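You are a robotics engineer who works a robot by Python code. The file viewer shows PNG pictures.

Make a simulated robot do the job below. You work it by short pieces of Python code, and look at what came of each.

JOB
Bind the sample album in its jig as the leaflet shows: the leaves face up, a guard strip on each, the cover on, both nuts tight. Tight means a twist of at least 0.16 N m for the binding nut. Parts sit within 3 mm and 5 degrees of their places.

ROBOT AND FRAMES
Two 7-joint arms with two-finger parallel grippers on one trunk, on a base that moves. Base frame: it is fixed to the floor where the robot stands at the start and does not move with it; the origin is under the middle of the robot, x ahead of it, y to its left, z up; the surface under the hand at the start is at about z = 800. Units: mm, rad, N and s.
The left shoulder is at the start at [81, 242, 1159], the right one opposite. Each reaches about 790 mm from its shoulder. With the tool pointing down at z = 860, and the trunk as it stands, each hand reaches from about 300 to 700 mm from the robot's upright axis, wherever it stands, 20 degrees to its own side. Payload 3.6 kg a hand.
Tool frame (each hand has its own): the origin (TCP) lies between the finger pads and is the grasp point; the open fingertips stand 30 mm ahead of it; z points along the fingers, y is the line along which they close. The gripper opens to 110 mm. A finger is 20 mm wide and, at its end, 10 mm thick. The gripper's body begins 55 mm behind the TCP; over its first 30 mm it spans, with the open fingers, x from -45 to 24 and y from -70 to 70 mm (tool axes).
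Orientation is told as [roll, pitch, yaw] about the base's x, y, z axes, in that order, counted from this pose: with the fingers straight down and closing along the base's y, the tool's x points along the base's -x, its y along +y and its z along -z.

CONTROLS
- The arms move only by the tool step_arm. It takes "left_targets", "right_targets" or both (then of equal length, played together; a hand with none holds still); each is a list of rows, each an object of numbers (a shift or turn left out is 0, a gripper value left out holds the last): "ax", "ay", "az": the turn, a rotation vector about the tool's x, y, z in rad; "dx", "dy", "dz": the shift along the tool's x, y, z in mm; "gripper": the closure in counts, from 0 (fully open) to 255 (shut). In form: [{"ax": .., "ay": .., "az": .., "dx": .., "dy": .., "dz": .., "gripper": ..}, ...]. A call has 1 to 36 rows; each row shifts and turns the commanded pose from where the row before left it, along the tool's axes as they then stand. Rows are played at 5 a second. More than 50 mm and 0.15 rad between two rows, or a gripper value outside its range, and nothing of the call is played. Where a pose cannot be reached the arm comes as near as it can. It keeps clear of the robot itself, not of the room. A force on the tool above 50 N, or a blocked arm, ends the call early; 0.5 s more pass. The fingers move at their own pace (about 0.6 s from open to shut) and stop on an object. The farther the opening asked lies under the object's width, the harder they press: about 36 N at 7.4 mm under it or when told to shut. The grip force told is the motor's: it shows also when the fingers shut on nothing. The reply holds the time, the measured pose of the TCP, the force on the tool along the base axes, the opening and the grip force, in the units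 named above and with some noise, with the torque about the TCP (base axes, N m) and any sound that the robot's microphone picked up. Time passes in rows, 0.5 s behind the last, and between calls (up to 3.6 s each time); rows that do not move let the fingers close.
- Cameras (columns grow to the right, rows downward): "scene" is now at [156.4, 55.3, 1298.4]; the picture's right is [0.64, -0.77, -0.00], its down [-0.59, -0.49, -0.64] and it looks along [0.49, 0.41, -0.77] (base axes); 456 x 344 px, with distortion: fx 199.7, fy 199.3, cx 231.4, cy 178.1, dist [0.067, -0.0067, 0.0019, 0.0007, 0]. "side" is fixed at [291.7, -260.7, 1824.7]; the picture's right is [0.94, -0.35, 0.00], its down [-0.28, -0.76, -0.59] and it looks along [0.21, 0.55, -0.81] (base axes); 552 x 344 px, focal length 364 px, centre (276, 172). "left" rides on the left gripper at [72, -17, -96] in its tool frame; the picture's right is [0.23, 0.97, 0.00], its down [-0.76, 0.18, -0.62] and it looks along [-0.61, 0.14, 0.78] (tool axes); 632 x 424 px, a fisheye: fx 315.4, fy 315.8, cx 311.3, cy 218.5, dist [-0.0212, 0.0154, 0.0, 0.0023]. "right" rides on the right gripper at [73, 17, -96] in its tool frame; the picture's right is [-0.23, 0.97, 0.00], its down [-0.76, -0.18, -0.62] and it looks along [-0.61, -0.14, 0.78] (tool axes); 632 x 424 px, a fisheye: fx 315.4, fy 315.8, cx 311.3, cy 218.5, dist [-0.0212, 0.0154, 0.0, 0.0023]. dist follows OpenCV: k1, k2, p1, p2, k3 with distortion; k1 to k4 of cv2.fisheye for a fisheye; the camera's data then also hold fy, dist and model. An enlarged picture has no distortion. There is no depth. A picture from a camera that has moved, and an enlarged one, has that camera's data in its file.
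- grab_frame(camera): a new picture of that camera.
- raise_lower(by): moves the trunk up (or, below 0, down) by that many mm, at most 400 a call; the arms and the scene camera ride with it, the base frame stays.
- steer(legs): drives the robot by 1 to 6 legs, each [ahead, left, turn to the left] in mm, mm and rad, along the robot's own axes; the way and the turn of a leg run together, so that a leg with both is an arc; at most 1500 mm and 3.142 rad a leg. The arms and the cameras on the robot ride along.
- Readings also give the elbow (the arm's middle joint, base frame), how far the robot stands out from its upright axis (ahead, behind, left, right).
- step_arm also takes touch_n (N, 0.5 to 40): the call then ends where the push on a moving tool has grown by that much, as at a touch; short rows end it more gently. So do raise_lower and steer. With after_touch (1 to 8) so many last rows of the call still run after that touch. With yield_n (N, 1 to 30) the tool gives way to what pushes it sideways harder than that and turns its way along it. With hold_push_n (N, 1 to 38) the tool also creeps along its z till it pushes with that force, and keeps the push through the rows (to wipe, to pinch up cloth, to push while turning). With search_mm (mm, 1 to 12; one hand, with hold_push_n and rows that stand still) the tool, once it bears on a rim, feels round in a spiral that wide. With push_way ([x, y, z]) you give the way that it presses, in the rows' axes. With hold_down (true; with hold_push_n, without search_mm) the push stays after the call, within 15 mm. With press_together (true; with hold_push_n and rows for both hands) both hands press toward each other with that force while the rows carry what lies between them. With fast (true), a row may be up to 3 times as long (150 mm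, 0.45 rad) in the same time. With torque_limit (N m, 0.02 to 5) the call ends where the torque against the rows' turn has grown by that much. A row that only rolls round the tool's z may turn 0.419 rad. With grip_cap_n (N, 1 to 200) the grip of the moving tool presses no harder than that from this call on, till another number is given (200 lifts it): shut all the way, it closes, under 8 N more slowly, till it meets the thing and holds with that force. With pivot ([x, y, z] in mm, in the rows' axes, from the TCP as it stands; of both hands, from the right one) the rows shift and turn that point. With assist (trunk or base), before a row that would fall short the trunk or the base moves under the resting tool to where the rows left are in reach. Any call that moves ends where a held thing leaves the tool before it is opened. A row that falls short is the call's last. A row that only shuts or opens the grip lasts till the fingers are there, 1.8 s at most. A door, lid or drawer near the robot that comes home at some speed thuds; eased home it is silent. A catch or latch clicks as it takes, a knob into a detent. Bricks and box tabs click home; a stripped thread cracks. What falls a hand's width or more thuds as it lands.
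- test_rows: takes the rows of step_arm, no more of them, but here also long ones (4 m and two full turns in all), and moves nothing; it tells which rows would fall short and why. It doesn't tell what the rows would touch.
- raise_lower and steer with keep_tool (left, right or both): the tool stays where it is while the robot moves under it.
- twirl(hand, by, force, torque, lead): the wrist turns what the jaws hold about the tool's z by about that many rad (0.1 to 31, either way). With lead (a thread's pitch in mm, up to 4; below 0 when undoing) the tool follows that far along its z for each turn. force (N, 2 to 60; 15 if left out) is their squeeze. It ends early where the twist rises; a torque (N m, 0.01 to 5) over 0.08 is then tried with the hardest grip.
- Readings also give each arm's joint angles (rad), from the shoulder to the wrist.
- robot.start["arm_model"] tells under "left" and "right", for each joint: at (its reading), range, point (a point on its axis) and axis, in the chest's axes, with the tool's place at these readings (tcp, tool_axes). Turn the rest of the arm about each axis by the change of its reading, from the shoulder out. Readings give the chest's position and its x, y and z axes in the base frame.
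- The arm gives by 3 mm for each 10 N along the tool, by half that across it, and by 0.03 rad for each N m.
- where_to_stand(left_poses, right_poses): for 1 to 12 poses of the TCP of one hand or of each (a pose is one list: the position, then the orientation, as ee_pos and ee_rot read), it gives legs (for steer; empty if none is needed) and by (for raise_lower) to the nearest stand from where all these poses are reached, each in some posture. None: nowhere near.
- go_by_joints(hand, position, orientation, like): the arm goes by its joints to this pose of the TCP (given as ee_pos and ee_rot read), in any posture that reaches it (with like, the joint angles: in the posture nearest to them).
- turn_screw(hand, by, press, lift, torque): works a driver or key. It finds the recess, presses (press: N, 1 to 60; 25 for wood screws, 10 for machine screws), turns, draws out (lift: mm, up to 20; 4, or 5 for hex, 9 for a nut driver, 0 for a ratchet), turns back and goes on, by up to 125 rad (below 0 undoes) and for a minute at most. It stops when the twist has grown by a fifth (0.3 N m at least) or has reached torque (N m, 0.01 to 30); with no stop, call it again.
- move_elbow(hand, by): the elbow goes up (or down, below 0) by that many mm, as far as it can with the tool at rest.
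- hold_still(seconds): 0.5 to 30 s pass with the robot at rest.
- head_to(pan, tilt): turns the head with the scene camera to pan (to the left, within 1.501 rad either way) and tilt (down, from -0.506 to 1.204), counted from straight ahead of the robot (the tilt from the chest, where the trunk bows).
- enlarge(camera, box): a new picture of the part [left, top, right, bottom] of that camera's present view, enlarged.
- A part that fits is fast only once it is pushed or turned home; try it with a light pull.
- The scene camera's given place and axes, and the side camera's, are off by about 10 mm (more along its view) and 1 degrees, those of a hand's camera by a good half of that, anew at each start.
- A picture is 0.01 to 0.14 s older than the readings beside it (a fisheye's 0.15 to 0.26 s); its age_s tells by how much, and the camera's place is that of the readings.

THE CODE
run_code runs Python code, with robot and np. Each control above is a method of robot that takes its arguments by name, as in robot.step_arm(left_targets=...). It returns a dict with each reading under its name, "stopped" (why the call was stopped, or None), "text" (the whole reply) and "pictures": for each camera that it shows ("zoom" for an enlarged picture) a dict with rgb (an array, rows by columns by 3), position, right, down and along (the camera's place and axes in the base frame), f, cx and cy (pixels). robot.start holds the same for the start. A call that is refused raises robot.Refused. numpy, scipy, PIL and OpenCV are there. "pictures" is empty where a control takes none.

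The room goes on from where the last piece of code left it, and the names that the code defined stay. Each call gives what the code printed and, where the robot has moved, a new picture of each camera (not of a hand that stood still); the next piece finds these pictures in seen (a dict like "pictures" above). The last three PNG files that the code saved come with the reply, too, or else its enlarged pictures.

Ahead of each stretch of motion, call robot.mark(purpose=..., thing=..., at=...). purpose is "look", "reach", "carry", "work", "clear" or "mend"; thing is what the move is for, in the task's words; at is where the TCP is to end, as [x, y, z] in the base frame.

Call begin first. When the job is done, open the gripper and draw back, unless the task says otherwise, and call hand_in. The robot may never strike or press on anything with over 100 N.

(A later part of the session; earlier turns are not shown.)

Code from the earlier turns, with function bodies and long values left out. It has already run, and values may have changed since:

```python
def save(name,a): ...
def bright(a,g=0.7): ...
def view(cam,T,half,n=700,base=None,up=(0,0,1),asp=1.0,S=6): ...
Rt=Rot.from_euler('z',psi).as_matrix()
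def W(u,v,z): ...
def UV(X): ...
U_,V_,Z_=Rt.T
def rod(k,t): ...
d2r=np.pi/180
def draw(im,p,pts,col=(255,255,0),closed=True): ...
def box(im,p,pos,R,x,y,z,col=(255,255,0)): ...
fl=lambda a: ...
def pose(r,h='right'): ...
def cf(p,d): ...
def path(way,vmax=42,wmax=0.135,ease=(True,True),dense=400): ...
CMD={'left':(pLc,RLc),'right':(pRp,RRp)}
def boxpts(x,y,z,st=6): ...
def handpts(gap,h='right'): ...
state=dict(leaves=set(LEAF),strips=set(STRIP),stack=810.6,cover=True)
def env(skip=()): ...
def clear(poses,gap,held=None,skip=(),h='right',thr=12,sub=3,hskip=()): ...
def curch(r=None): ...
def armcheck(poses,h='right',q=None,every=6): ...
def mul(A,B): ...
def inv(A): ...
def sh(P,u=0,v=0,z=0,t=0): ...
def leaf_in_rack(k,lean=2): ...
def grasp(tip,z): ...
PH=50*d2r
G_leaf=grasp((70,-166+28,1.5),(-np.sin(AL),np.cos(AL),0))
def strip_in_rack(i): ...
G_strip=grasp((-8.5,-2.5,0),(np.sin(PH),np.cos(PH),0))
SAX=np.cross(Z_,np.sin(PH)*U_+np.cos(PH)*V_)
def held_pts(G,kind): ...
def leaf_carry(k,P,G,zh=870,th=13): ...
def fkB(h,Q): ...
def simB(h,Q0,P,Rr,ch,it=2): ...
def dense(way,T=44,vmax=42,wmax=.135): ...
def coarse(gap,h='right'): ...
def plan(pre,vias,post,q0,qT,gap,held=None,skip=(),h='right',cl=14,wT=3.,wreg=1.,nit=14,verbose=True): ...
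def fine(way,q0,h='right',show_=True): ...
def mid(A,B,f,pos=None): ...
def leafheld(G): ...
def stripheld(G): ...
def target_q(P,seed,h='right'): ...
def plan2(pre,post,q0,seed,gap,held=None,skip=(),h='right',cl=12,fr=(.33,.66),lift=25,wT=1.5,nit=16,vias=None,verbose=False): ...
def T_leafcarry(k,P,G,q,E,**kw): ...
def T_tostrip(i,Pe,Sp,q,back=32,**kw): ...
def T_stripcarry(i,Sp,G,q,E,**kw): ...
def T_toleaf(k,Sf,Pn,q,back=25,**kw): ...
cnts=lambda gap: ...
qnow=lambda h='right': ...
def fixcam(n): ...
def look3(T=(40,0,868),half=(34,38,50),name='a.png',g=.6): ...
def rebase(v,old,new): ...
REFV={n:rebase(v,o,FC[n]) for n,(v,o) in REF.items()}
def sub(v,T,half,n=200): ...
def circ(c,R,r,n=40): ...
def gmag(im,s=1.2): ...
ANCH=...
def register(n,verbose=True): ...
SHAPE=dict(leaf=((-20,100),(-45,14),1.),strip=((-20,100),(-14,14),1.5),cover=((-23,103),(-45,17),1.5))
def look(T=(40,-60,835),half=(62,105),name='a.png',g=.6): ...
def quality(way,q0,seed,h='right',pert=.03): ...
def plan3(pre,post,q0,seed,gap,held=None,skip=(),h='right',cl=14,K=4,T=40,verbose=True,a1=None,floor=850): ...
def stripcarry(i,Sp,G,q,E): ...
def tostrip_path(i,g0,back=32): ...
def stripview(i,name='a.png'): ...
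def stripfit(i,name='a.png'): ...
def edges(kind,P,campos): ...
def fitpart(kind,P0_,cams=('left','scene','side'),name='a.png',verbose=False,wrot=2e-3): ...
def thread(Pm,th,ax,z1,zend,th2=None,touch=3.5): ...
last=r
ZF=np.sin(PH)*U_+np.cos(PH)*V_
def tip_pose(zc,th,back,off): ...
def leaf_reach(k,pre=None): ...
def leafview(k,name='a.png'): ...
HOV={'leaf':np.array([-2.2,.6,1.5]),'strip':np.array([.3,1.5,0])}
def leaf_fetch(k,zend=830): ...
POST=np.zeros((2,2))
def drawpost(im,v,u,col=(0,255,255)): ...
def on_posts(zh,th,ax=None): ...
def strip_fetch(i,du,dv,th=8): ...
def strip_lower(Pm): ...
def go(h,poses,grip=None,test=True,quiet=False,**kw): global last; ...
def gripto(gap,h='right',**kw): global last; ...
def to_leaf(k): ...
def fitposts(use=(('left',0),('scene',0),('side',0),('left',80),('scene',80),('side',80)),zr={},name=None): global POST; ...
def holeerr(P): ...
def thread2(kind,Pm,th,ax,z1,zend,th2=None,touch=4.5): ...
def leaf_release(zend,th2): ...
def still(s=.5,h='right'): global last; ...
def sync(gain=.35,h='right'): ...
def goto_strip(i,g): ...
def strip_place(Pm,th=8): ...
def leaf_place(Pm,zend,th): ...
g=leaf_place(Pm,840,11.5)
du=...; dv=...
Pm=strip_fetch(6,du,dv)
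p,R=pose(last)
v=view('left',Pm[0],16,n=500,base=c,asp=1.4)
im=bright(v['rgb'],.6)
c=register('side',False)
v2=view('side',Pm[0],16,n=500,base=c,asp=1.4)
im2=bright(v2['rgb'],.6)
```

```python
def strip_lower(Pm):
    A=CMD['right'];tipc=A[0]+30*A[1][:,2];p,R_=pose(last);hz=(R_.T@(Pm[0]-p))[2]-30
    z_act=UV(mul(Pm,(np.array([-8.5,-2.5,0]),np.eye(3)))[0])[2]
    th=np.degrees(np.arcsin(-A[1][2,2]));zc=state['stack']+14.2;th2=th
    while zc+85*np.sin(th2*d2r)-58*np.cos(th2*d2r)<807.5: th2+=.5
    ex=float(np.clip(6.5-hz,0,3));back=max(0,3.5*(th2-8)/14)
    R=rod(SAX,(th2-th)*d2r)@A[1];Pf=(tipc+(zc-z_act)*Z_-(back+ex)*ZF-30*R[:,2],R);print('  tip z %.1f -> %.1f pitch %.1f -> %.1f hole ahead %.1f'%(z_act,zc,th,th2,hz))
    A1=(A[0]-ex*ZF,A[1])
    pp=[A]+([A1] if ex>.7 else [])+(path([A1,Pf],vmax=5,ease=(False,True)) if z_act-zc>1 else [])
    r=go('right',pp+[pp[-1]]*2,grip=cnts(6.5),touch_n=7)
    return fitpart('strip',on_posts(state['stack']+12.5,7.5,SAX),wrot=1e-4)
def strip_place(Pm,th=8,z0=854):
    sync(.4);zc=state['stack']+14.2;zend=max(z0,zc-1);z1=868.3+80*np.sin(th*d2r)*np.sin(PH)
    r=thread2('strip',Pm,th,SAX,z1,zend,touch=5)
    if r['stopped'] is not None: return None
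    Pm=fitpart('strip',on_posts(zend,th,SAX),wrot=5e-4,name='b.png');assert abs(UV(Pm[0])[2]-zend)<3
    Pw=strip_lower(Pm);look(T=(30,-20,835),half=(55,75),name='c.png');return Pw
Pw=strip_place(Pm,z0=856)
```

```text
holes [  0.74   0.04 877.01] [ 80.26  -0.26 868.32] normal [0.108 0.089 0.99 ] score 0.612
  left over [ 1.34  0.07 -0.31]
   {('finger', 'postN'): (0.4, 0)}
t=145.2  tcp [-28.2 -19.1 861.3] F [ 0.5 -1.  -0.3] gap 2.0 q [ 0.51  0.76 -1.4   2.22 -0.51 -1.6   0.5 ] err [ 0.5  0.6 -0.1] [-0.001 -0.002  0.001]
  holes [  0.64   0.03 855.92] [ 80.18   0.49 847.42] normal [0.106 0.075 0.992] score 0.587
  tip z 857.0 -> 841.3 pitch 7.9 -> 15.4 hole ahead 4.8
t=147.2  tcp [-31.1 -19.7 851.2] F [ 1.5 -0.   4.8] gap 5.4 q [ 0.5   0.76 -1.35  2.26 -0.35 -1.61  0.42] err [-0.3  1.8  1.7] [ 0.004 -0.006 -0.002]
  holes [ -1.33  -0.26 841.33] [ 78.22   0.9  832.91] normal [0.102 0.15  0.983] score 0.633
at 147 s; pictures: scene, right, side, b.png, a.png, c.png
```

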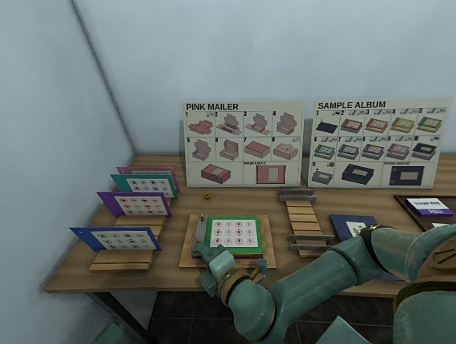

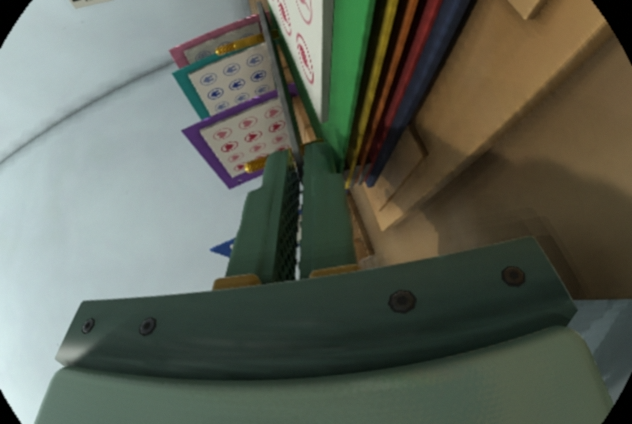

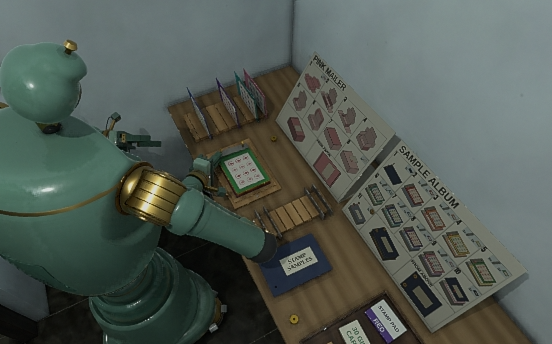

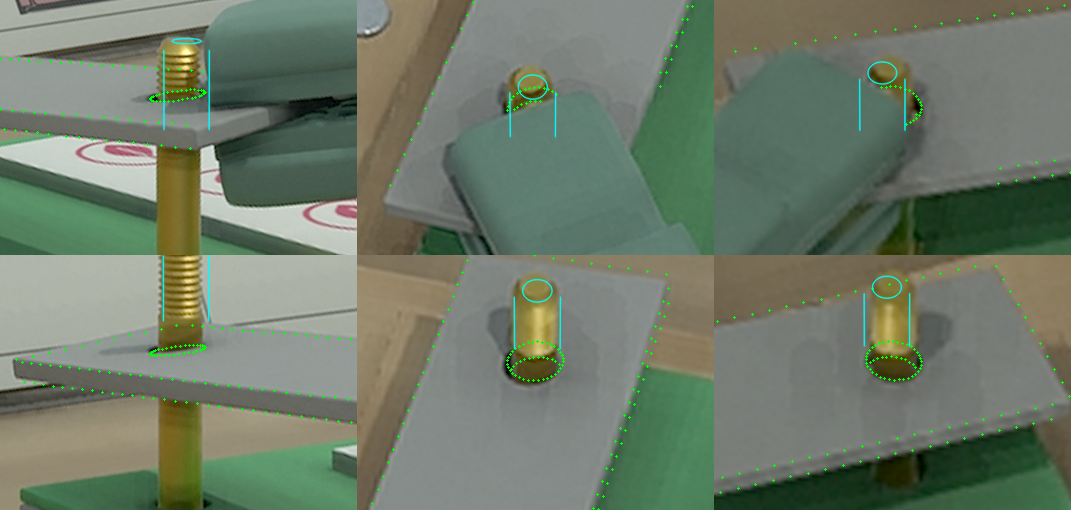

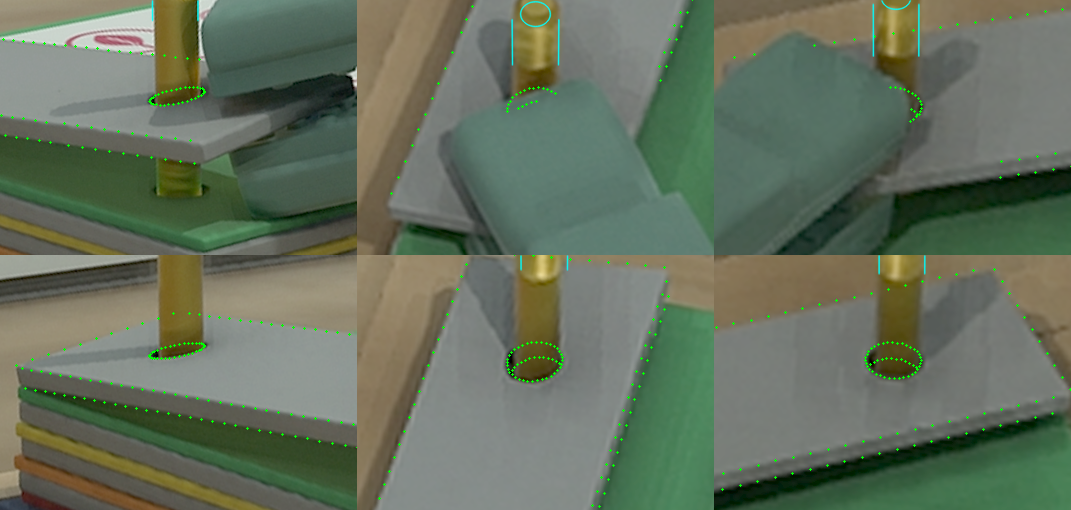

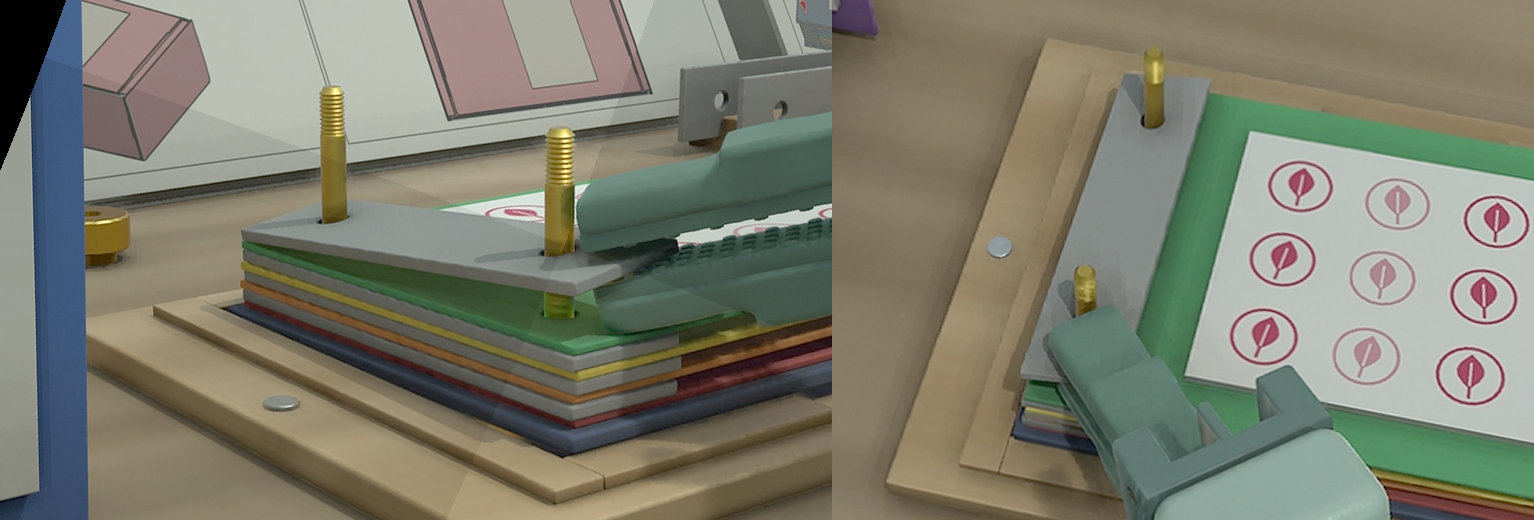

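```python
import inspect
print(G_strip,G_leaf,SAX,PH,HOV,ZF)
print(UV(CMD['right'][0]), UV(pose(last,'right')[0]))
```

```text
(array([-31.481, -21.784,   0.   ]), array([[ 0.643,  0.   ,  0.766],
       [-0.766,  0.   ,  0.643],
       [ 0.   , -1.   ,  0.   ]])) (array([  80.261, -166.191,    1.5  ]), array([[ 0.94 ,  0.   , -0.342],
       [ 0.342,  0.   ,  0.94 ],
       [ 0.   , -1.   ,  0.   ]])) [-0.727  0.686  0.   ] 0.8726646259971648 {'leaf': array([-1.2,  1.1,  2.5]), 'strip': array([0. , 0.9, 0. ])} [0.686 0.727 0.   ]
[-30.847 -21.451 849.504] [-31.128 -19.657 851.2  ]
at 147 s; pictures: none, as the robot has not moved
```

```python
look(T=(30,-20,835),half=(55,75),name='a.png')
```

```text
at 147 s; pictures: a.png
```

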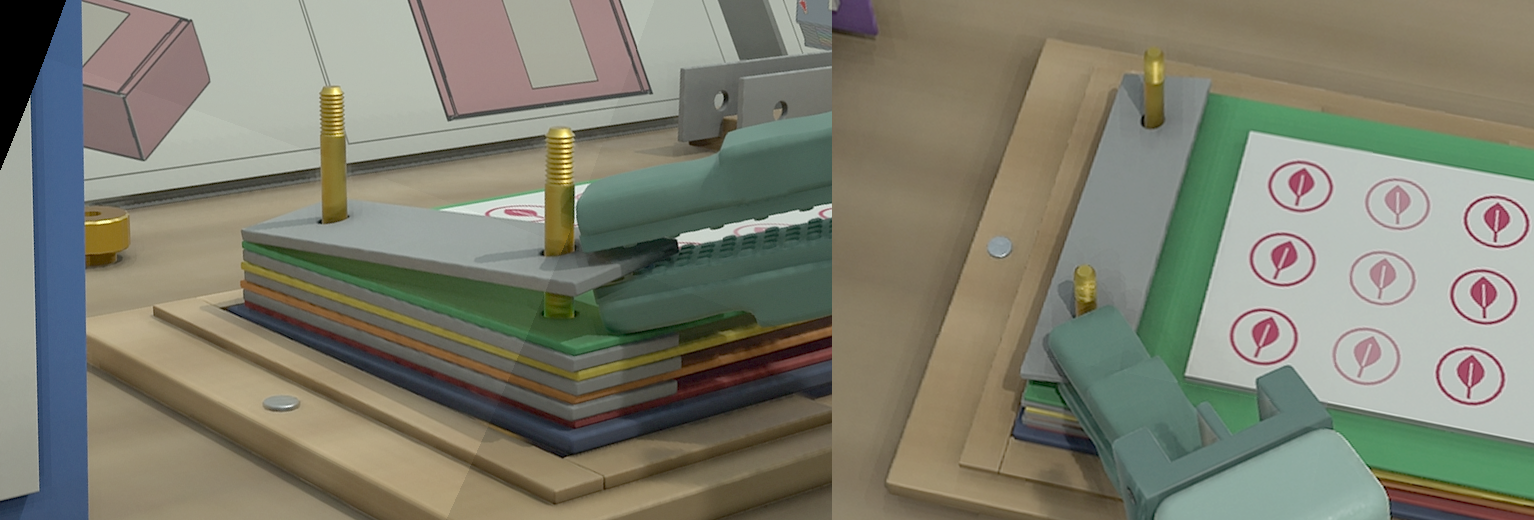

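```python
p,R=pose(last,'right');A0=CMD['right']
A1=(A0[0]+(p-A0[0])*.5+2.0*Z_,A0[1]);A2=(A1[0]-1.5*ZF,A0[1]);Bk=(A1[0]-22*ZF+3*Z_,A0[1])
robot.mark(purpose='clear',thing='guard strip',at=fl(Bk[0]))
pp=[mid(A0,A1,.6),A1,A2]+path([A2,Bk],vmax=10,ease=(True,True))
r=go('right',pp+[pp[-1]]*2,grip=[cnts(9.0),cnts(10)]+[cnts(10)]*len(pp))
look(T=(30,-20,835),half=(55,75),name='a.png')
```

```text
t=149.3  tcp [-47.2 -34.3 855. ] F [-0.4  0.2 -0. ] gap 9.1 q [ 0.46  0.77 -1.38  2.31 -0.37 -1.67  0.44] err [ 0.6  0.4 -0.4] [ 0.001  0.002 -0.   ]
at 149 s; pictures: scene, right, side, a.png
```

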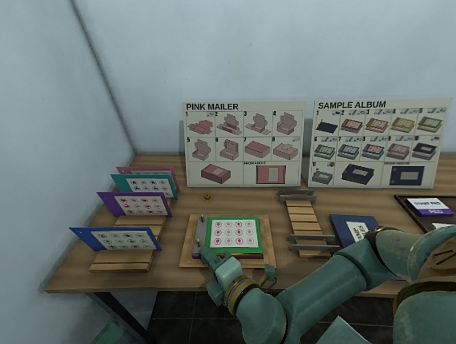

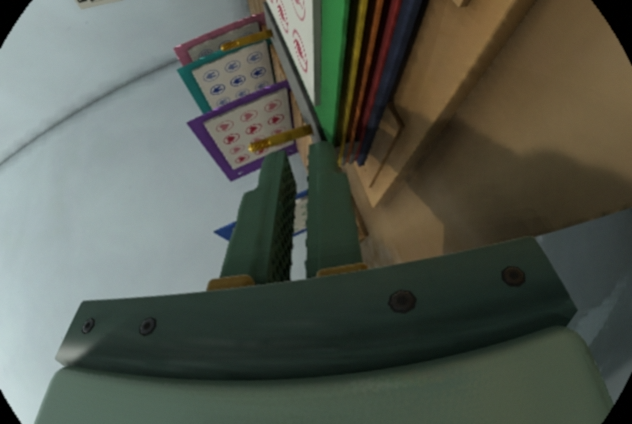

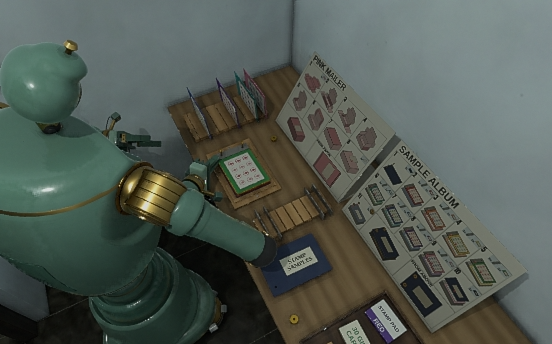

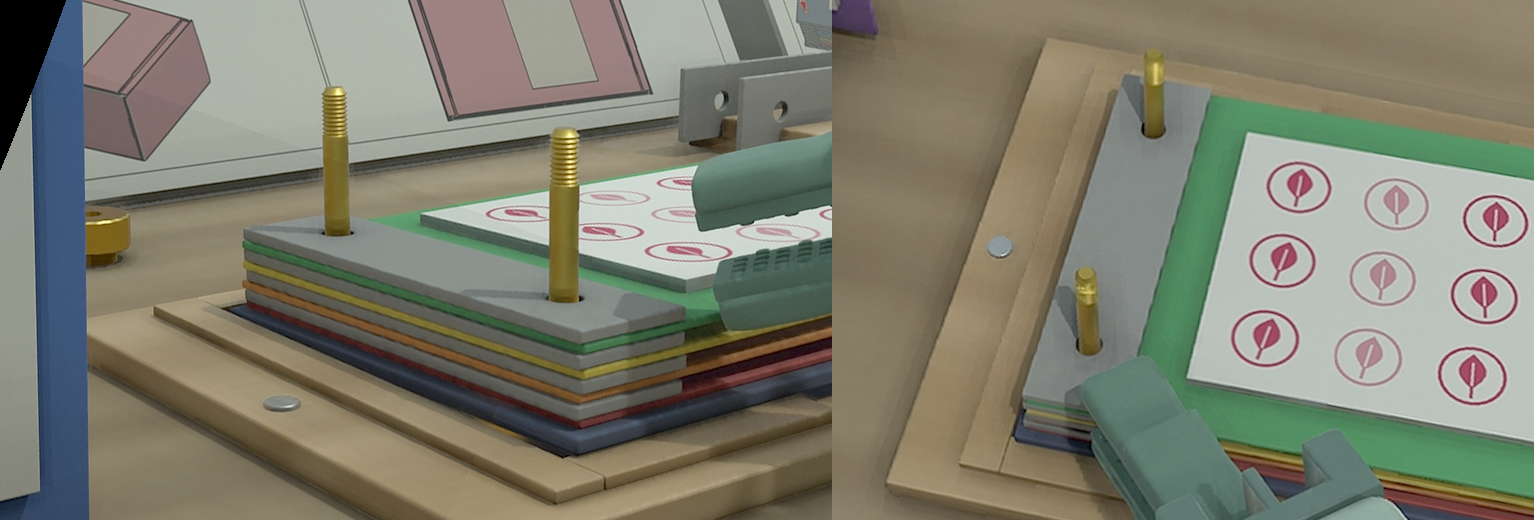

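```python
c=register('left');cs=register('scene')
a=view('left',W(-22,5,812),16,n=600,base=c,asp=1.8)
b=view('left',W(-22,-50,812),22,n=600,base=c,asp=1.8)
save('a.png',bright(np.vstack([a['rgb'],b['rgb']]),.6))
a=view('scene',W(-20,-70,812),45,n=600,base=cs,asp=2.2)
b=view('side',W(40,-70,812),75,n=600,asp=2.2,base=fixcam('side'))
save('b.png',bright(np.vstack([a['rgb'],b['rgb']]),.6))
print(REFV.keys(),ANCH)
a=sub(REFV['left'],W(-22,5,812),16,600)
save('c.png',bright(a['rgb'],.6))
print(env())
```

```text
reg left [(-0.14, 0.16, 0.93), (-0.1, 0.03, 0.7)]
  reg scene [(-0.11, 0.07, 0.51), (-0.09, -0.01, 0.94)]
dict_keys(['left', 'scene', 'side']) {'left': [(39.7, 40.2, 807.6), (-44.8, 48.5, 806)], 'scene': [(39.7, 40.2, 807.6), (-44.8, 48.5, 806)], 'side': [(39.7, 40.2, 807.6), (-44.8, 48.5, 806)]}
{'table': array([[  -92.,   460.],
       [-1500.,   345.],
       [  770.,   801.]]), 'jig': array([[ -45.,  125.],
       [-201.,   49.],
       [ 800.,  807.]]), 'rim': array([[ -35. ,  115. ],
       [-181. ,   29. ],
       [ 800. ,  810.6]]), 'stack': array([[ -20. ,  100. ],
       [-166. ,   14. ],
       [ 800. ,  827.1]]), 'postN': array([[ -3.,   3.],
       [ -3.,   3.],
       [800., 865.]]), 'postF': array([[ 77.,  83.],
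       [ -3.,   3.],
       [800., 865.]]), 'lrack': array([[-52., 243.],
       [124., 264.],
       [800., 814.]]), 'srack': array([[ -12.,  230.],
       [-345., -265.],
       [ 800.,  813.]]), 'nutA': array([[192., 214.],
       [ -7.,  15.],
       [800., 813.]]), 'wall': array([[-900.,  600.],
       [ 345.,  400.],
       [   0., 2000.]]), 'lefthand': array([[-420., -165.],
       [  60.,  290.],
       [ 820.,  960.]]), 'cover': array([[ -65.,  126.],
       [-515., -381.],
       [ 800.,  815.]]), 'leaf_p_hi': array([[216.55, 225.55],
       [104.  , 284.  ],
       [864.  , 924.5 ]]), 'leaf_p_lo': array([[220.55, 229.55],
       [104.  , 284.  ],
       [800.  , 864.  ]]), 'leaf_v_hi': array([[102.4, 111.4],
       [104. , 284. ],
       [864. , 924.5]]), 'leaf_v_lo': array([[106.4, 115.4],
       [104. , 284. ],
       [800. , 864. ]]), 'leaf_t_hi': array([[178.5, 187.5],
       [104. , 284. ],
       [864. , 924.5]]), 'leaf_t_lo': array([[182.5, 191.5],
       [104. , 284. ],
       [800. , 864. ]]), 'leaf_b_hi': array([[-11.75,  -2.75],
       [104.  , 284.  ],
       [864.  , 924.5 ]]), 'leaf_b_lo': array([[ -7.75,   1.25],
       [104.  , 284.  ],
       [800.  , 864.  ]]), 'strip1': array([[   4.2,    7.2],
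       [-365. , -245.5],
       [ 800. ,  833. ]]), 'strip2': array([[  34.07,   37.07],
       [-365.  , -245.5 ],
       [ 800.  ,  833.  ]]), 'strip7': array([[ 183.42,  186.42],
       [-365.  , -245.5 ],
       [ 800.  ,  833.  ]]), 'strip8': array([[ 213.29,  216.29],
       [-365.  , -245.5 ],
       [ 800.  ,  833.  ]])}
at 149 s; pictures: a.png, b.png, c.png
```

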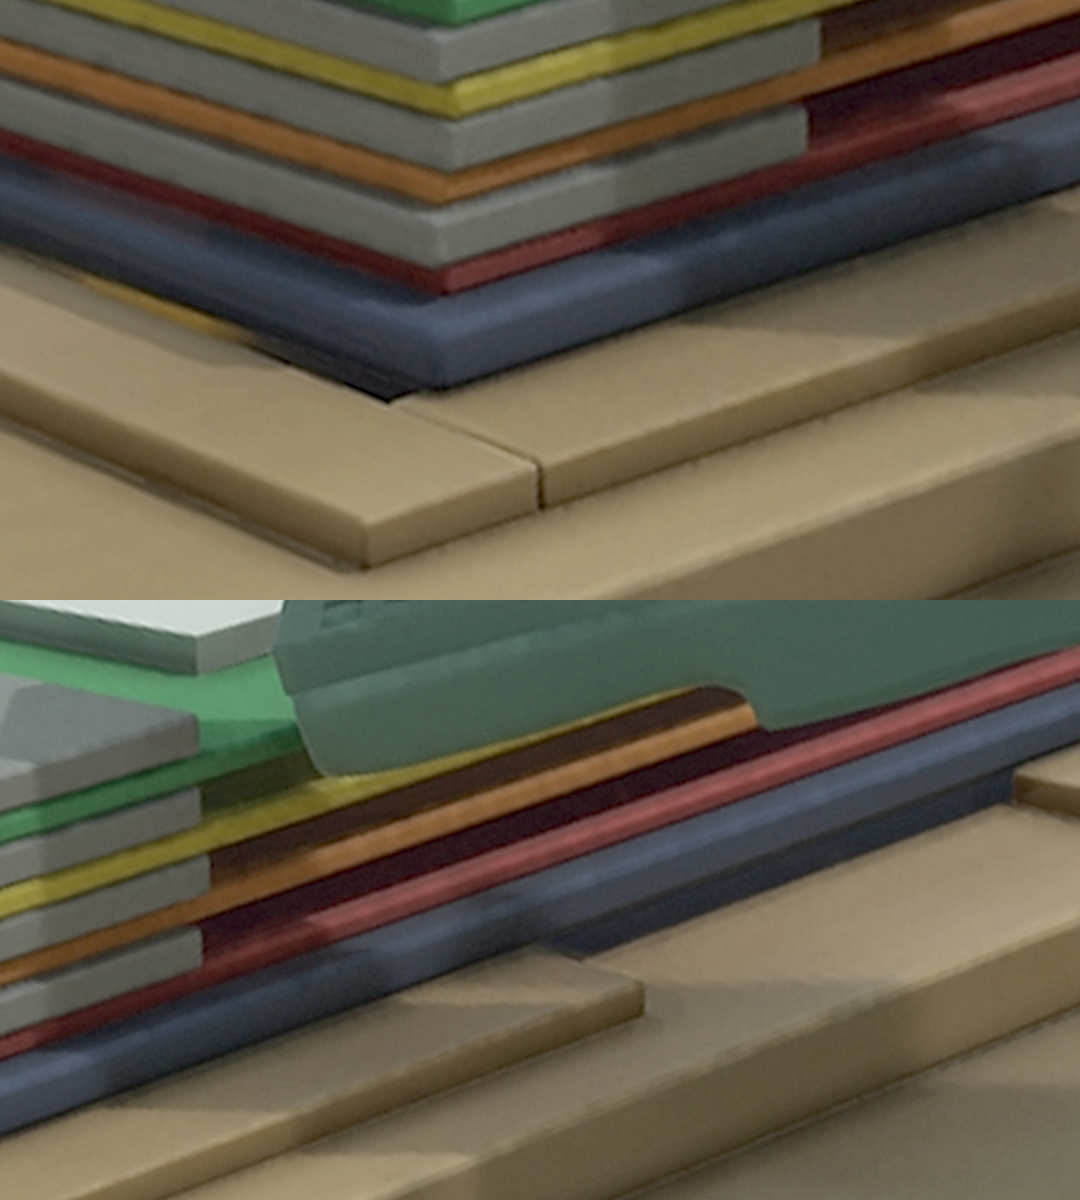

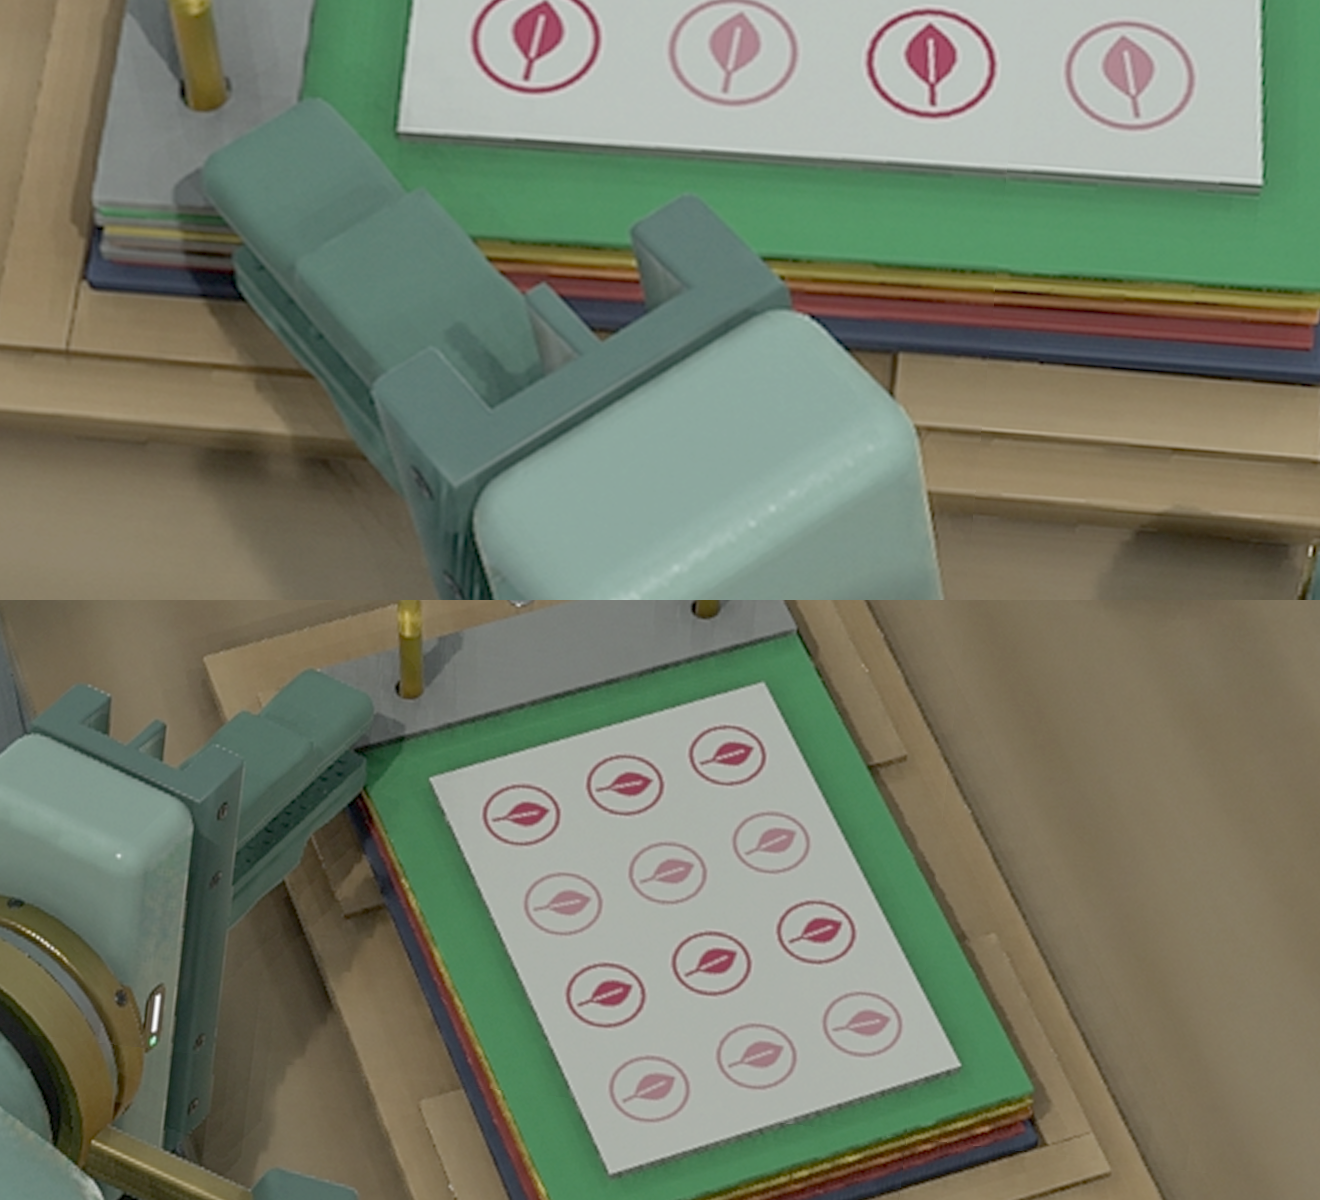

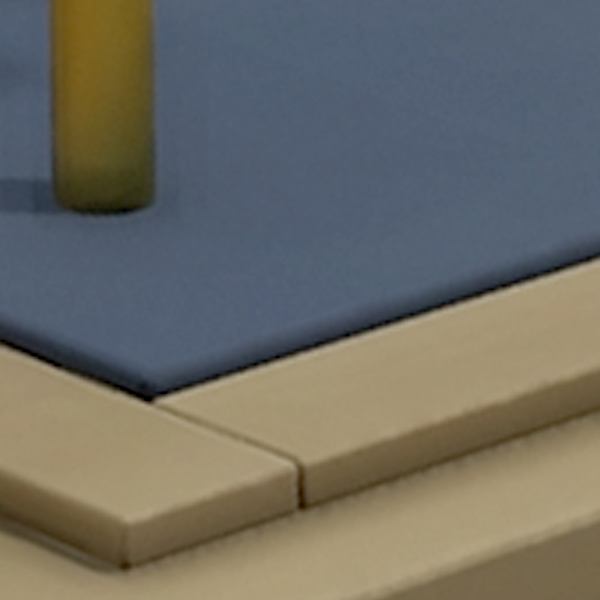

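```python
P_old=POST.copy()
fitposts(zr={'left':(863,850),'scene':(863,850),'side':(863,850)},name='c.png');print(POST)
cs=register('scene',False);cd=fixcam('side');c=register('left',False)
rows=[]
for T in [(-23,-169,811),(103,-169,811),(103,17,811)]:
    a=view('scene',W(*T),20,n=400,base=cs,asp=1.3);b=view('side',W(*T),20,n=400,base=cd,asp=1.3)
    e=view('left',W(*T),20,n=400,base=c,asp=1.3)
    rows.append(np.hstack([a['rgb'],b['rgb'],e['rgb']]))
save('a.png',bright(np.vstack(rows),.6))
print(SHAPE.keys())
```

```text
posts u -1.71 v -0.59 0.37 res [-0.02 -0.03 -0.2  -0.08  0.25 -0.13]
[[-1.714 -0.59 ]
 [-1.714  0.366]]
dict_keys(['leaf', 'strip', 'cover'])
at 149 s; pictures: c.png, a.png
```

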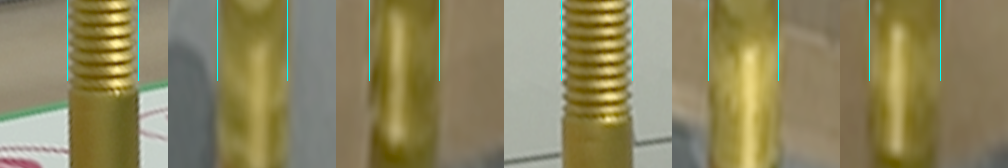

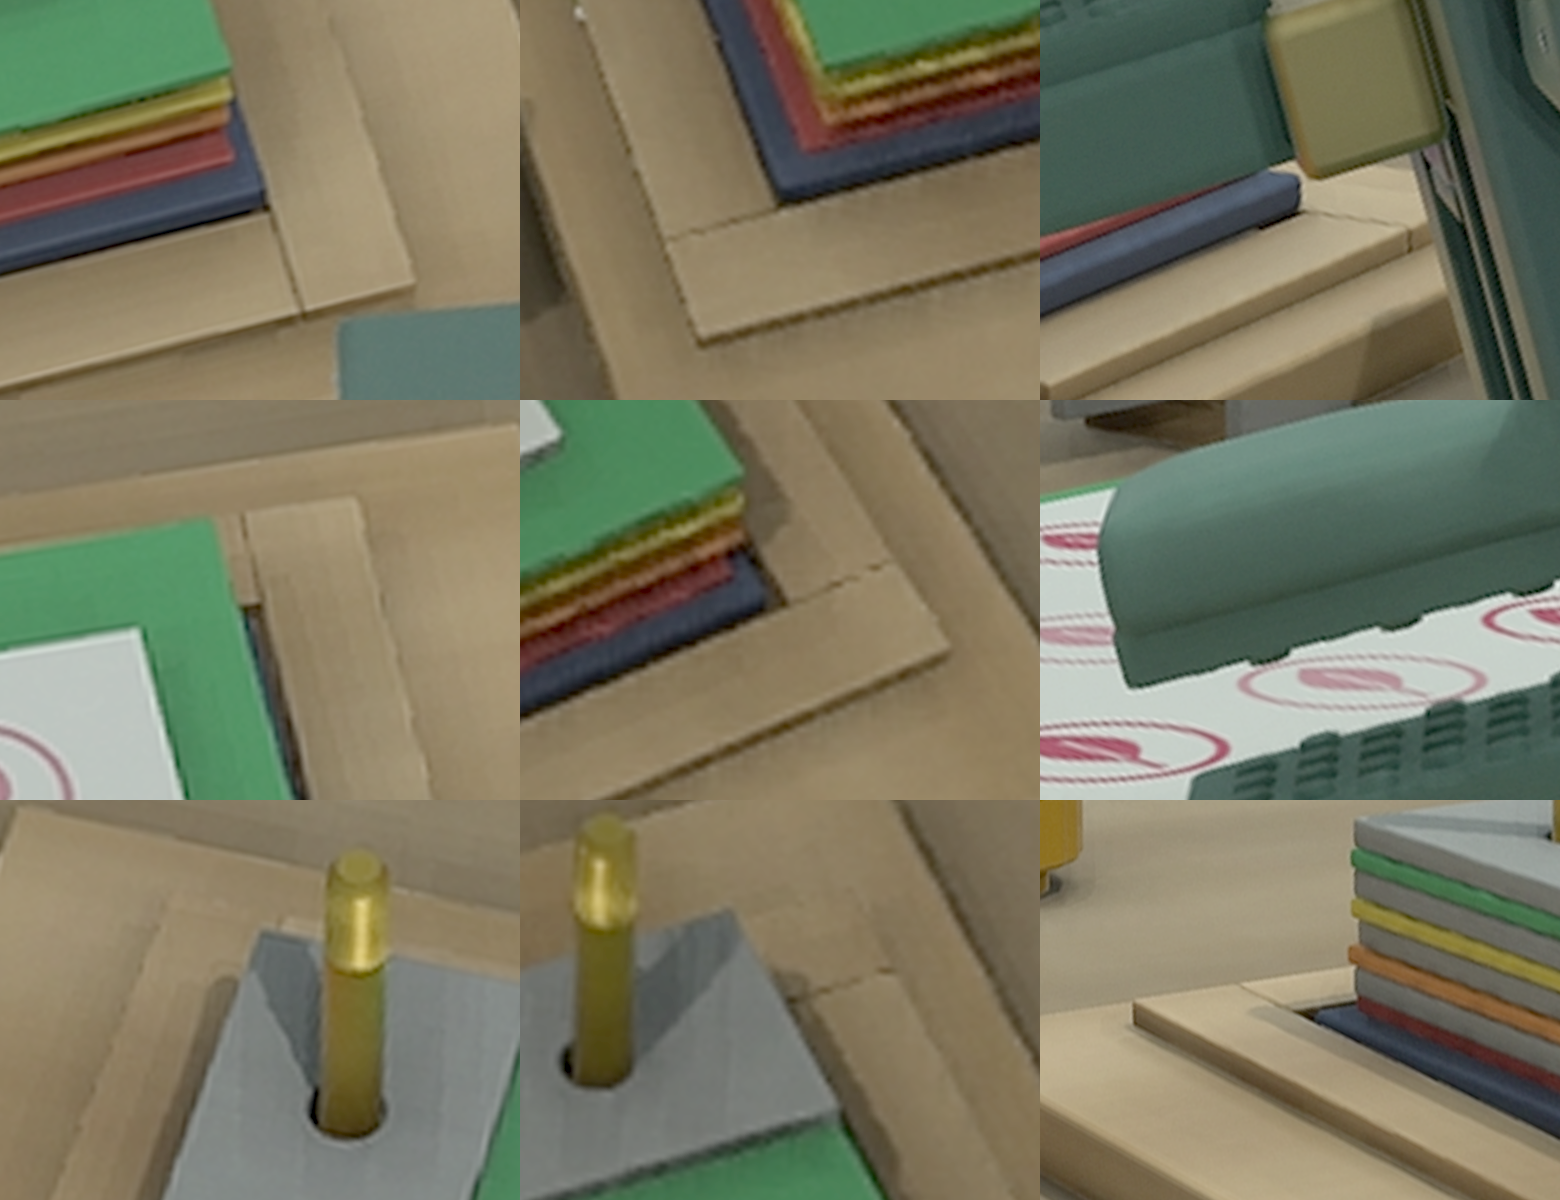

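```python
sync(.5);A=CMD['right'];th=np.degrees(np.arcsin(-A[1][2,2]));R=rod(SAX,(17-th)*d2r)@A[1]
xs=R[:,0]*np.sign(R[:,0]@U_)
# leading corner of the tip (centre plane) -> wanted place
corner=W(-26.0,-6,840.5);P1=(corner-10*xs-28.3*R[:,2],R)
print(UV(P1[0]),UV(A[0]),xs@Rt)
M=(A[0]*.5+P1[0]*.5-3*U_+2*Z_,mid(A,P1,.5)[1])
pp=path([A,M,P1],vmax=9)
print(len(pp),clear(pp+[sh(P1,u=8)],9.1,thr=7))
robot.mark(purpose='mend',thing='back cover in the jig',at=fl(sh(P1,u=7)[0]))
r=go('right',pp+[pp[-1]]*2,touch_n=5)
look(T=(0,-10,830),half=(35,50),name='a.png')
```

```text
[-53.067 -15.98  848.785] [-47.539 -34.49  855.176] [ 0.649 -0.76  -0.001]
5 {('finger', 'stack'): (0.0, 5)}
t=151.0  tcp [-53.2 -17.2 848.1] F [ 0.1 -0.   0.1] gap 9.1 q [ 0.47  0.7  -1.37  2.27 -0.33 -1.68  0.4 ] err [-0.1 -1.2 -0.7] [ 0.    -0.002 -0.002]
at 151 s; pictures: scene, right, side, a.png
```

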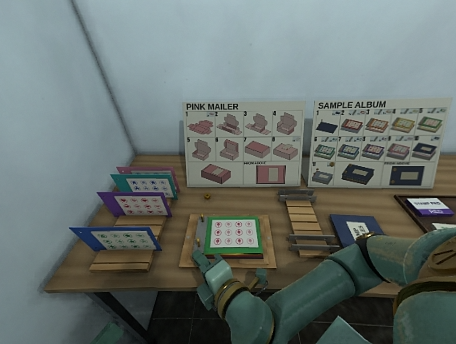

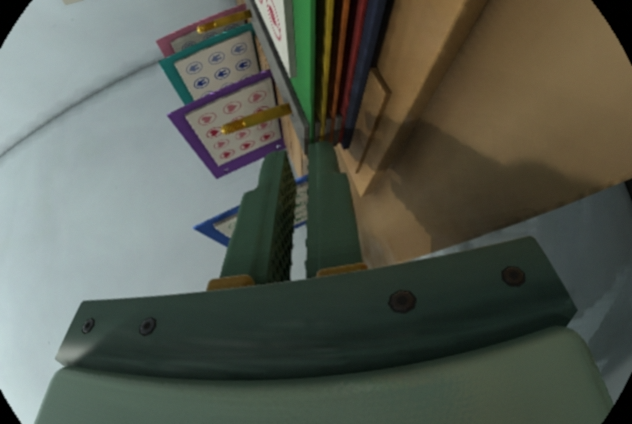

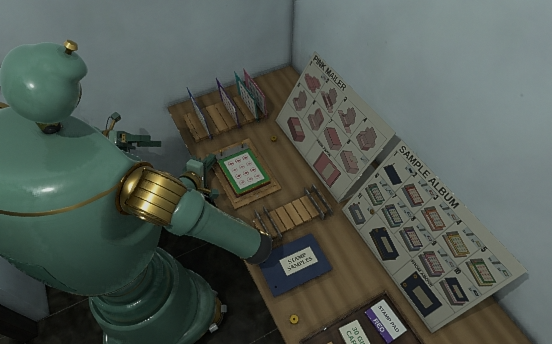

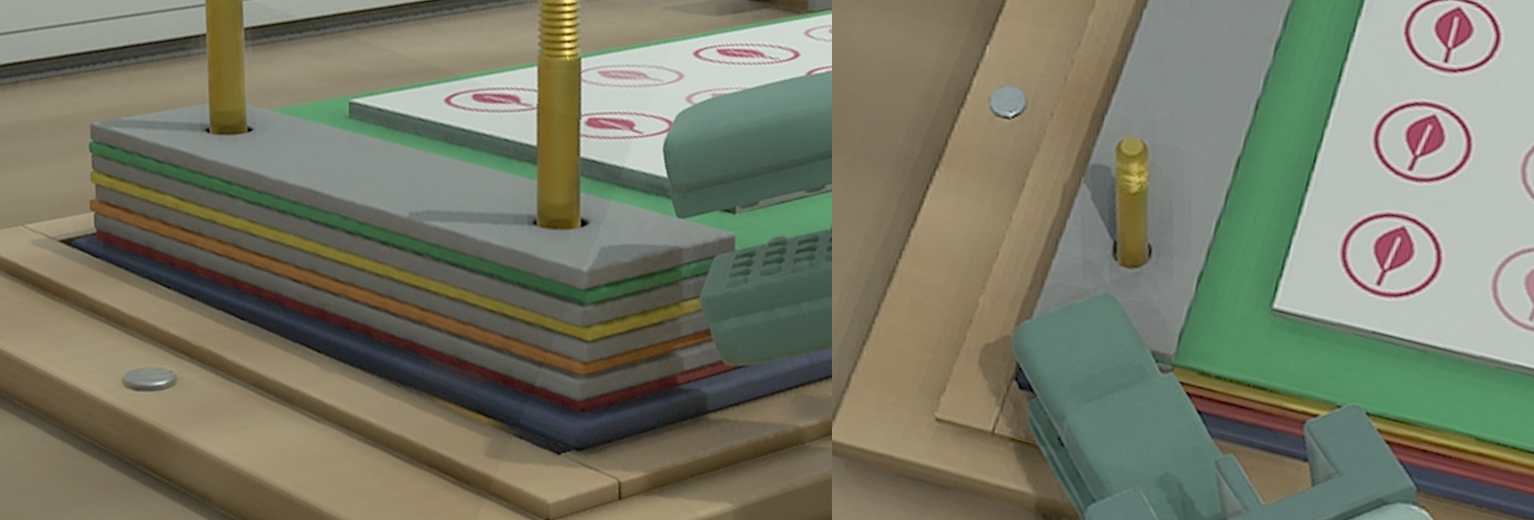

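```python
A=CMD['right']
pp=[sh(A,u=x,z=-max(0,x-7)*.25) for x in (2,4,5.5,7,8.2,9.4,10.5)]
r=go('right',pp+[pp[-1]]*2,touch_n=5);print(r['text'][:600])
look(T=(0,-10,830),half=(35,50),name='a.png')
```

```text
t=153.3 stopped in row 9 (right hand): the force on the tool changed by as much as was asked; the commanded pose now lies on the row's line, as far along as the tool got tcp [-45.  -16.  847.6] F [-4.3  0.6  1.3] gap 9.0 q [ 0.48  0.72 -1.36  2.26 -0.32 -1.65  0.4 ] err [-0.2 -0.  -0.9] [ 0.    -0.004 -0.002]
t: 153.3
left_ee_pos: [185.5, 633.1, 900.2]
left_ee_rot: [1.534, 0.565, -1.974]
left_ft_force: [0.2, -0.5, -0.6]
left_mean force: [-0.56, 0.21, 0.32]
left_torque: [0.0, 0.01, 0.0]
left_finger_gap: 109.9
left_finger_force: 0.1
left_joint angles: [-0.211, 0.009, 0.026, 2.218, -2.098, 1.412, -0.67]
left_elbow: [-193.2, 503.0, 856.9]
right_ee_pos: [367.7, 517.8, 847.6]
right_ee_rot: [-1.277, 0.001, 2.392]
right_ft_force: [-1.3, -1.1, 1.4]
right_mean force: [-4.31, 0.12, 1.34]
right_torque: [0.04, 0.01, 0.05]
right_finger_gap: 9.0
right_finger_force: 0.0
right_joint angles: [0.482, 0.717, -1.358, 2
at 153 s; pictures: scene, right, side, a.png
```

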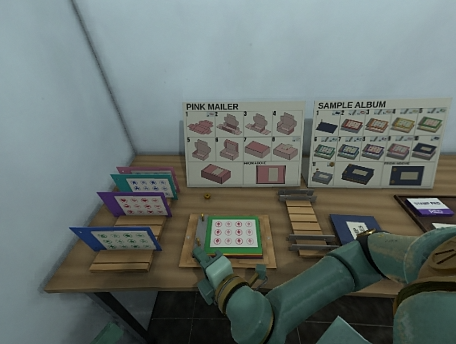

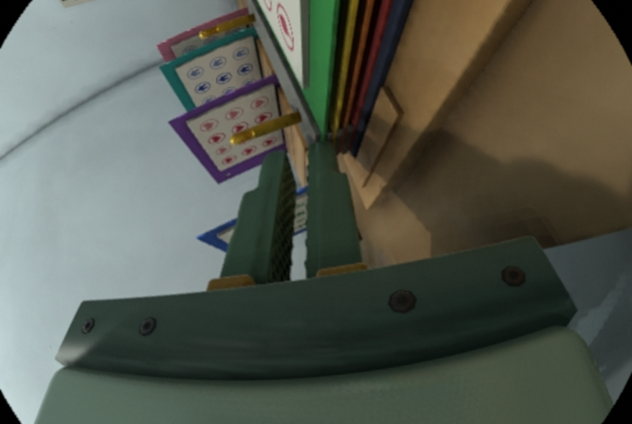

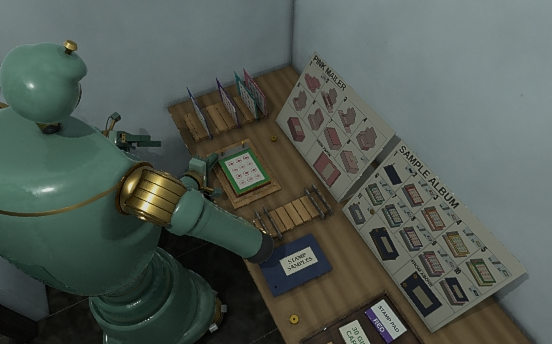

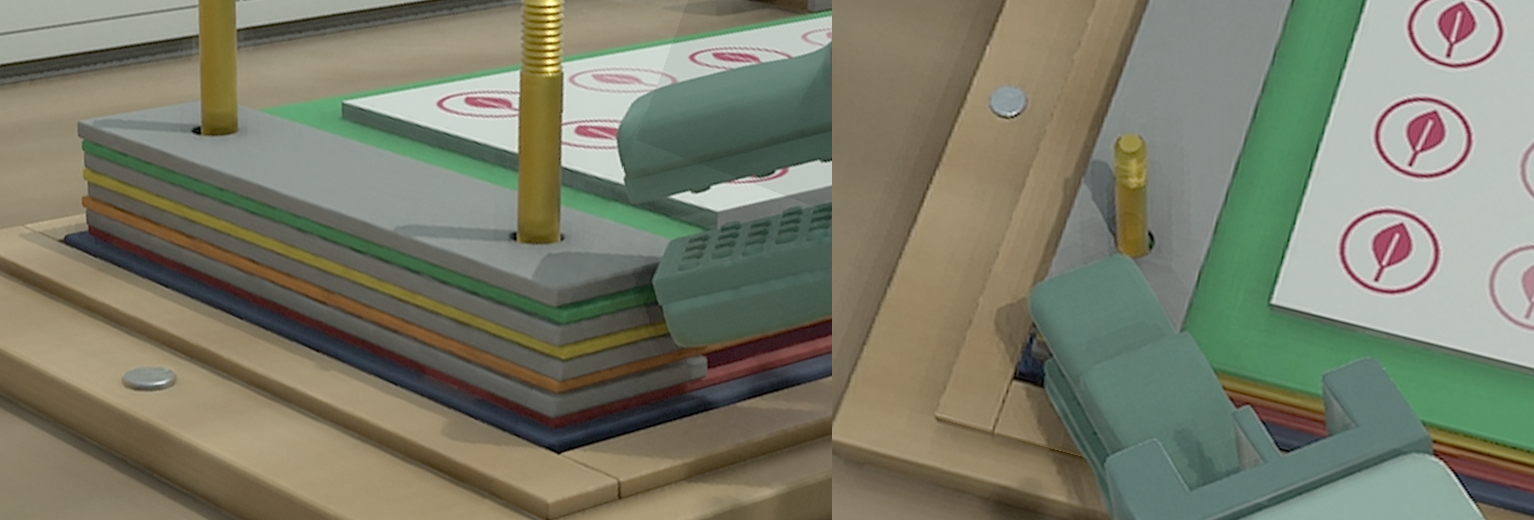

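```python
cs=register('scene',False);cd=fixcam('side');c=register('left',False)
rows=[]
for T in [(-23,17,811),(-23,-169,811),(103,-169,811)]:
    a=view('scene',W(*T),16,n=360,base=cs,asp=1.3);b=view('side',W(*T),16,n=360,base=cd,asp=1.3)
    e=view('left',W(*T),16,n=360,base=c,asp=1.3)
    rows.append(np.hstack([a['rgb'],b['rgb'],e['rgb']]))
save('a.png',bright(np.vstack(rows),.6))
def tips(name='b.png'):
    c=register('left',False);ims=[]
    for u in(0,80):
        s_=view('left',W(u,0,858),12,n=360,base=c);im=bright(s_['rgb'],.6);drawpost(im,s_,u)
        ims+= [im,bright(sub(REFV['left'],W(u,0,858),12,360)['rgb'],.6)]
    save(name,np.hstack(ims))
fitposts(use=(('left',0),('scene',0),('left',80),('scene',80),('side',80)));tips()
```

```text
posts u 0.43 v 0.50 0.12 res [ 0.04 -0.04 -0.11  0.22 -0.26]
at 153 s; pictures: a.png, b.png
```

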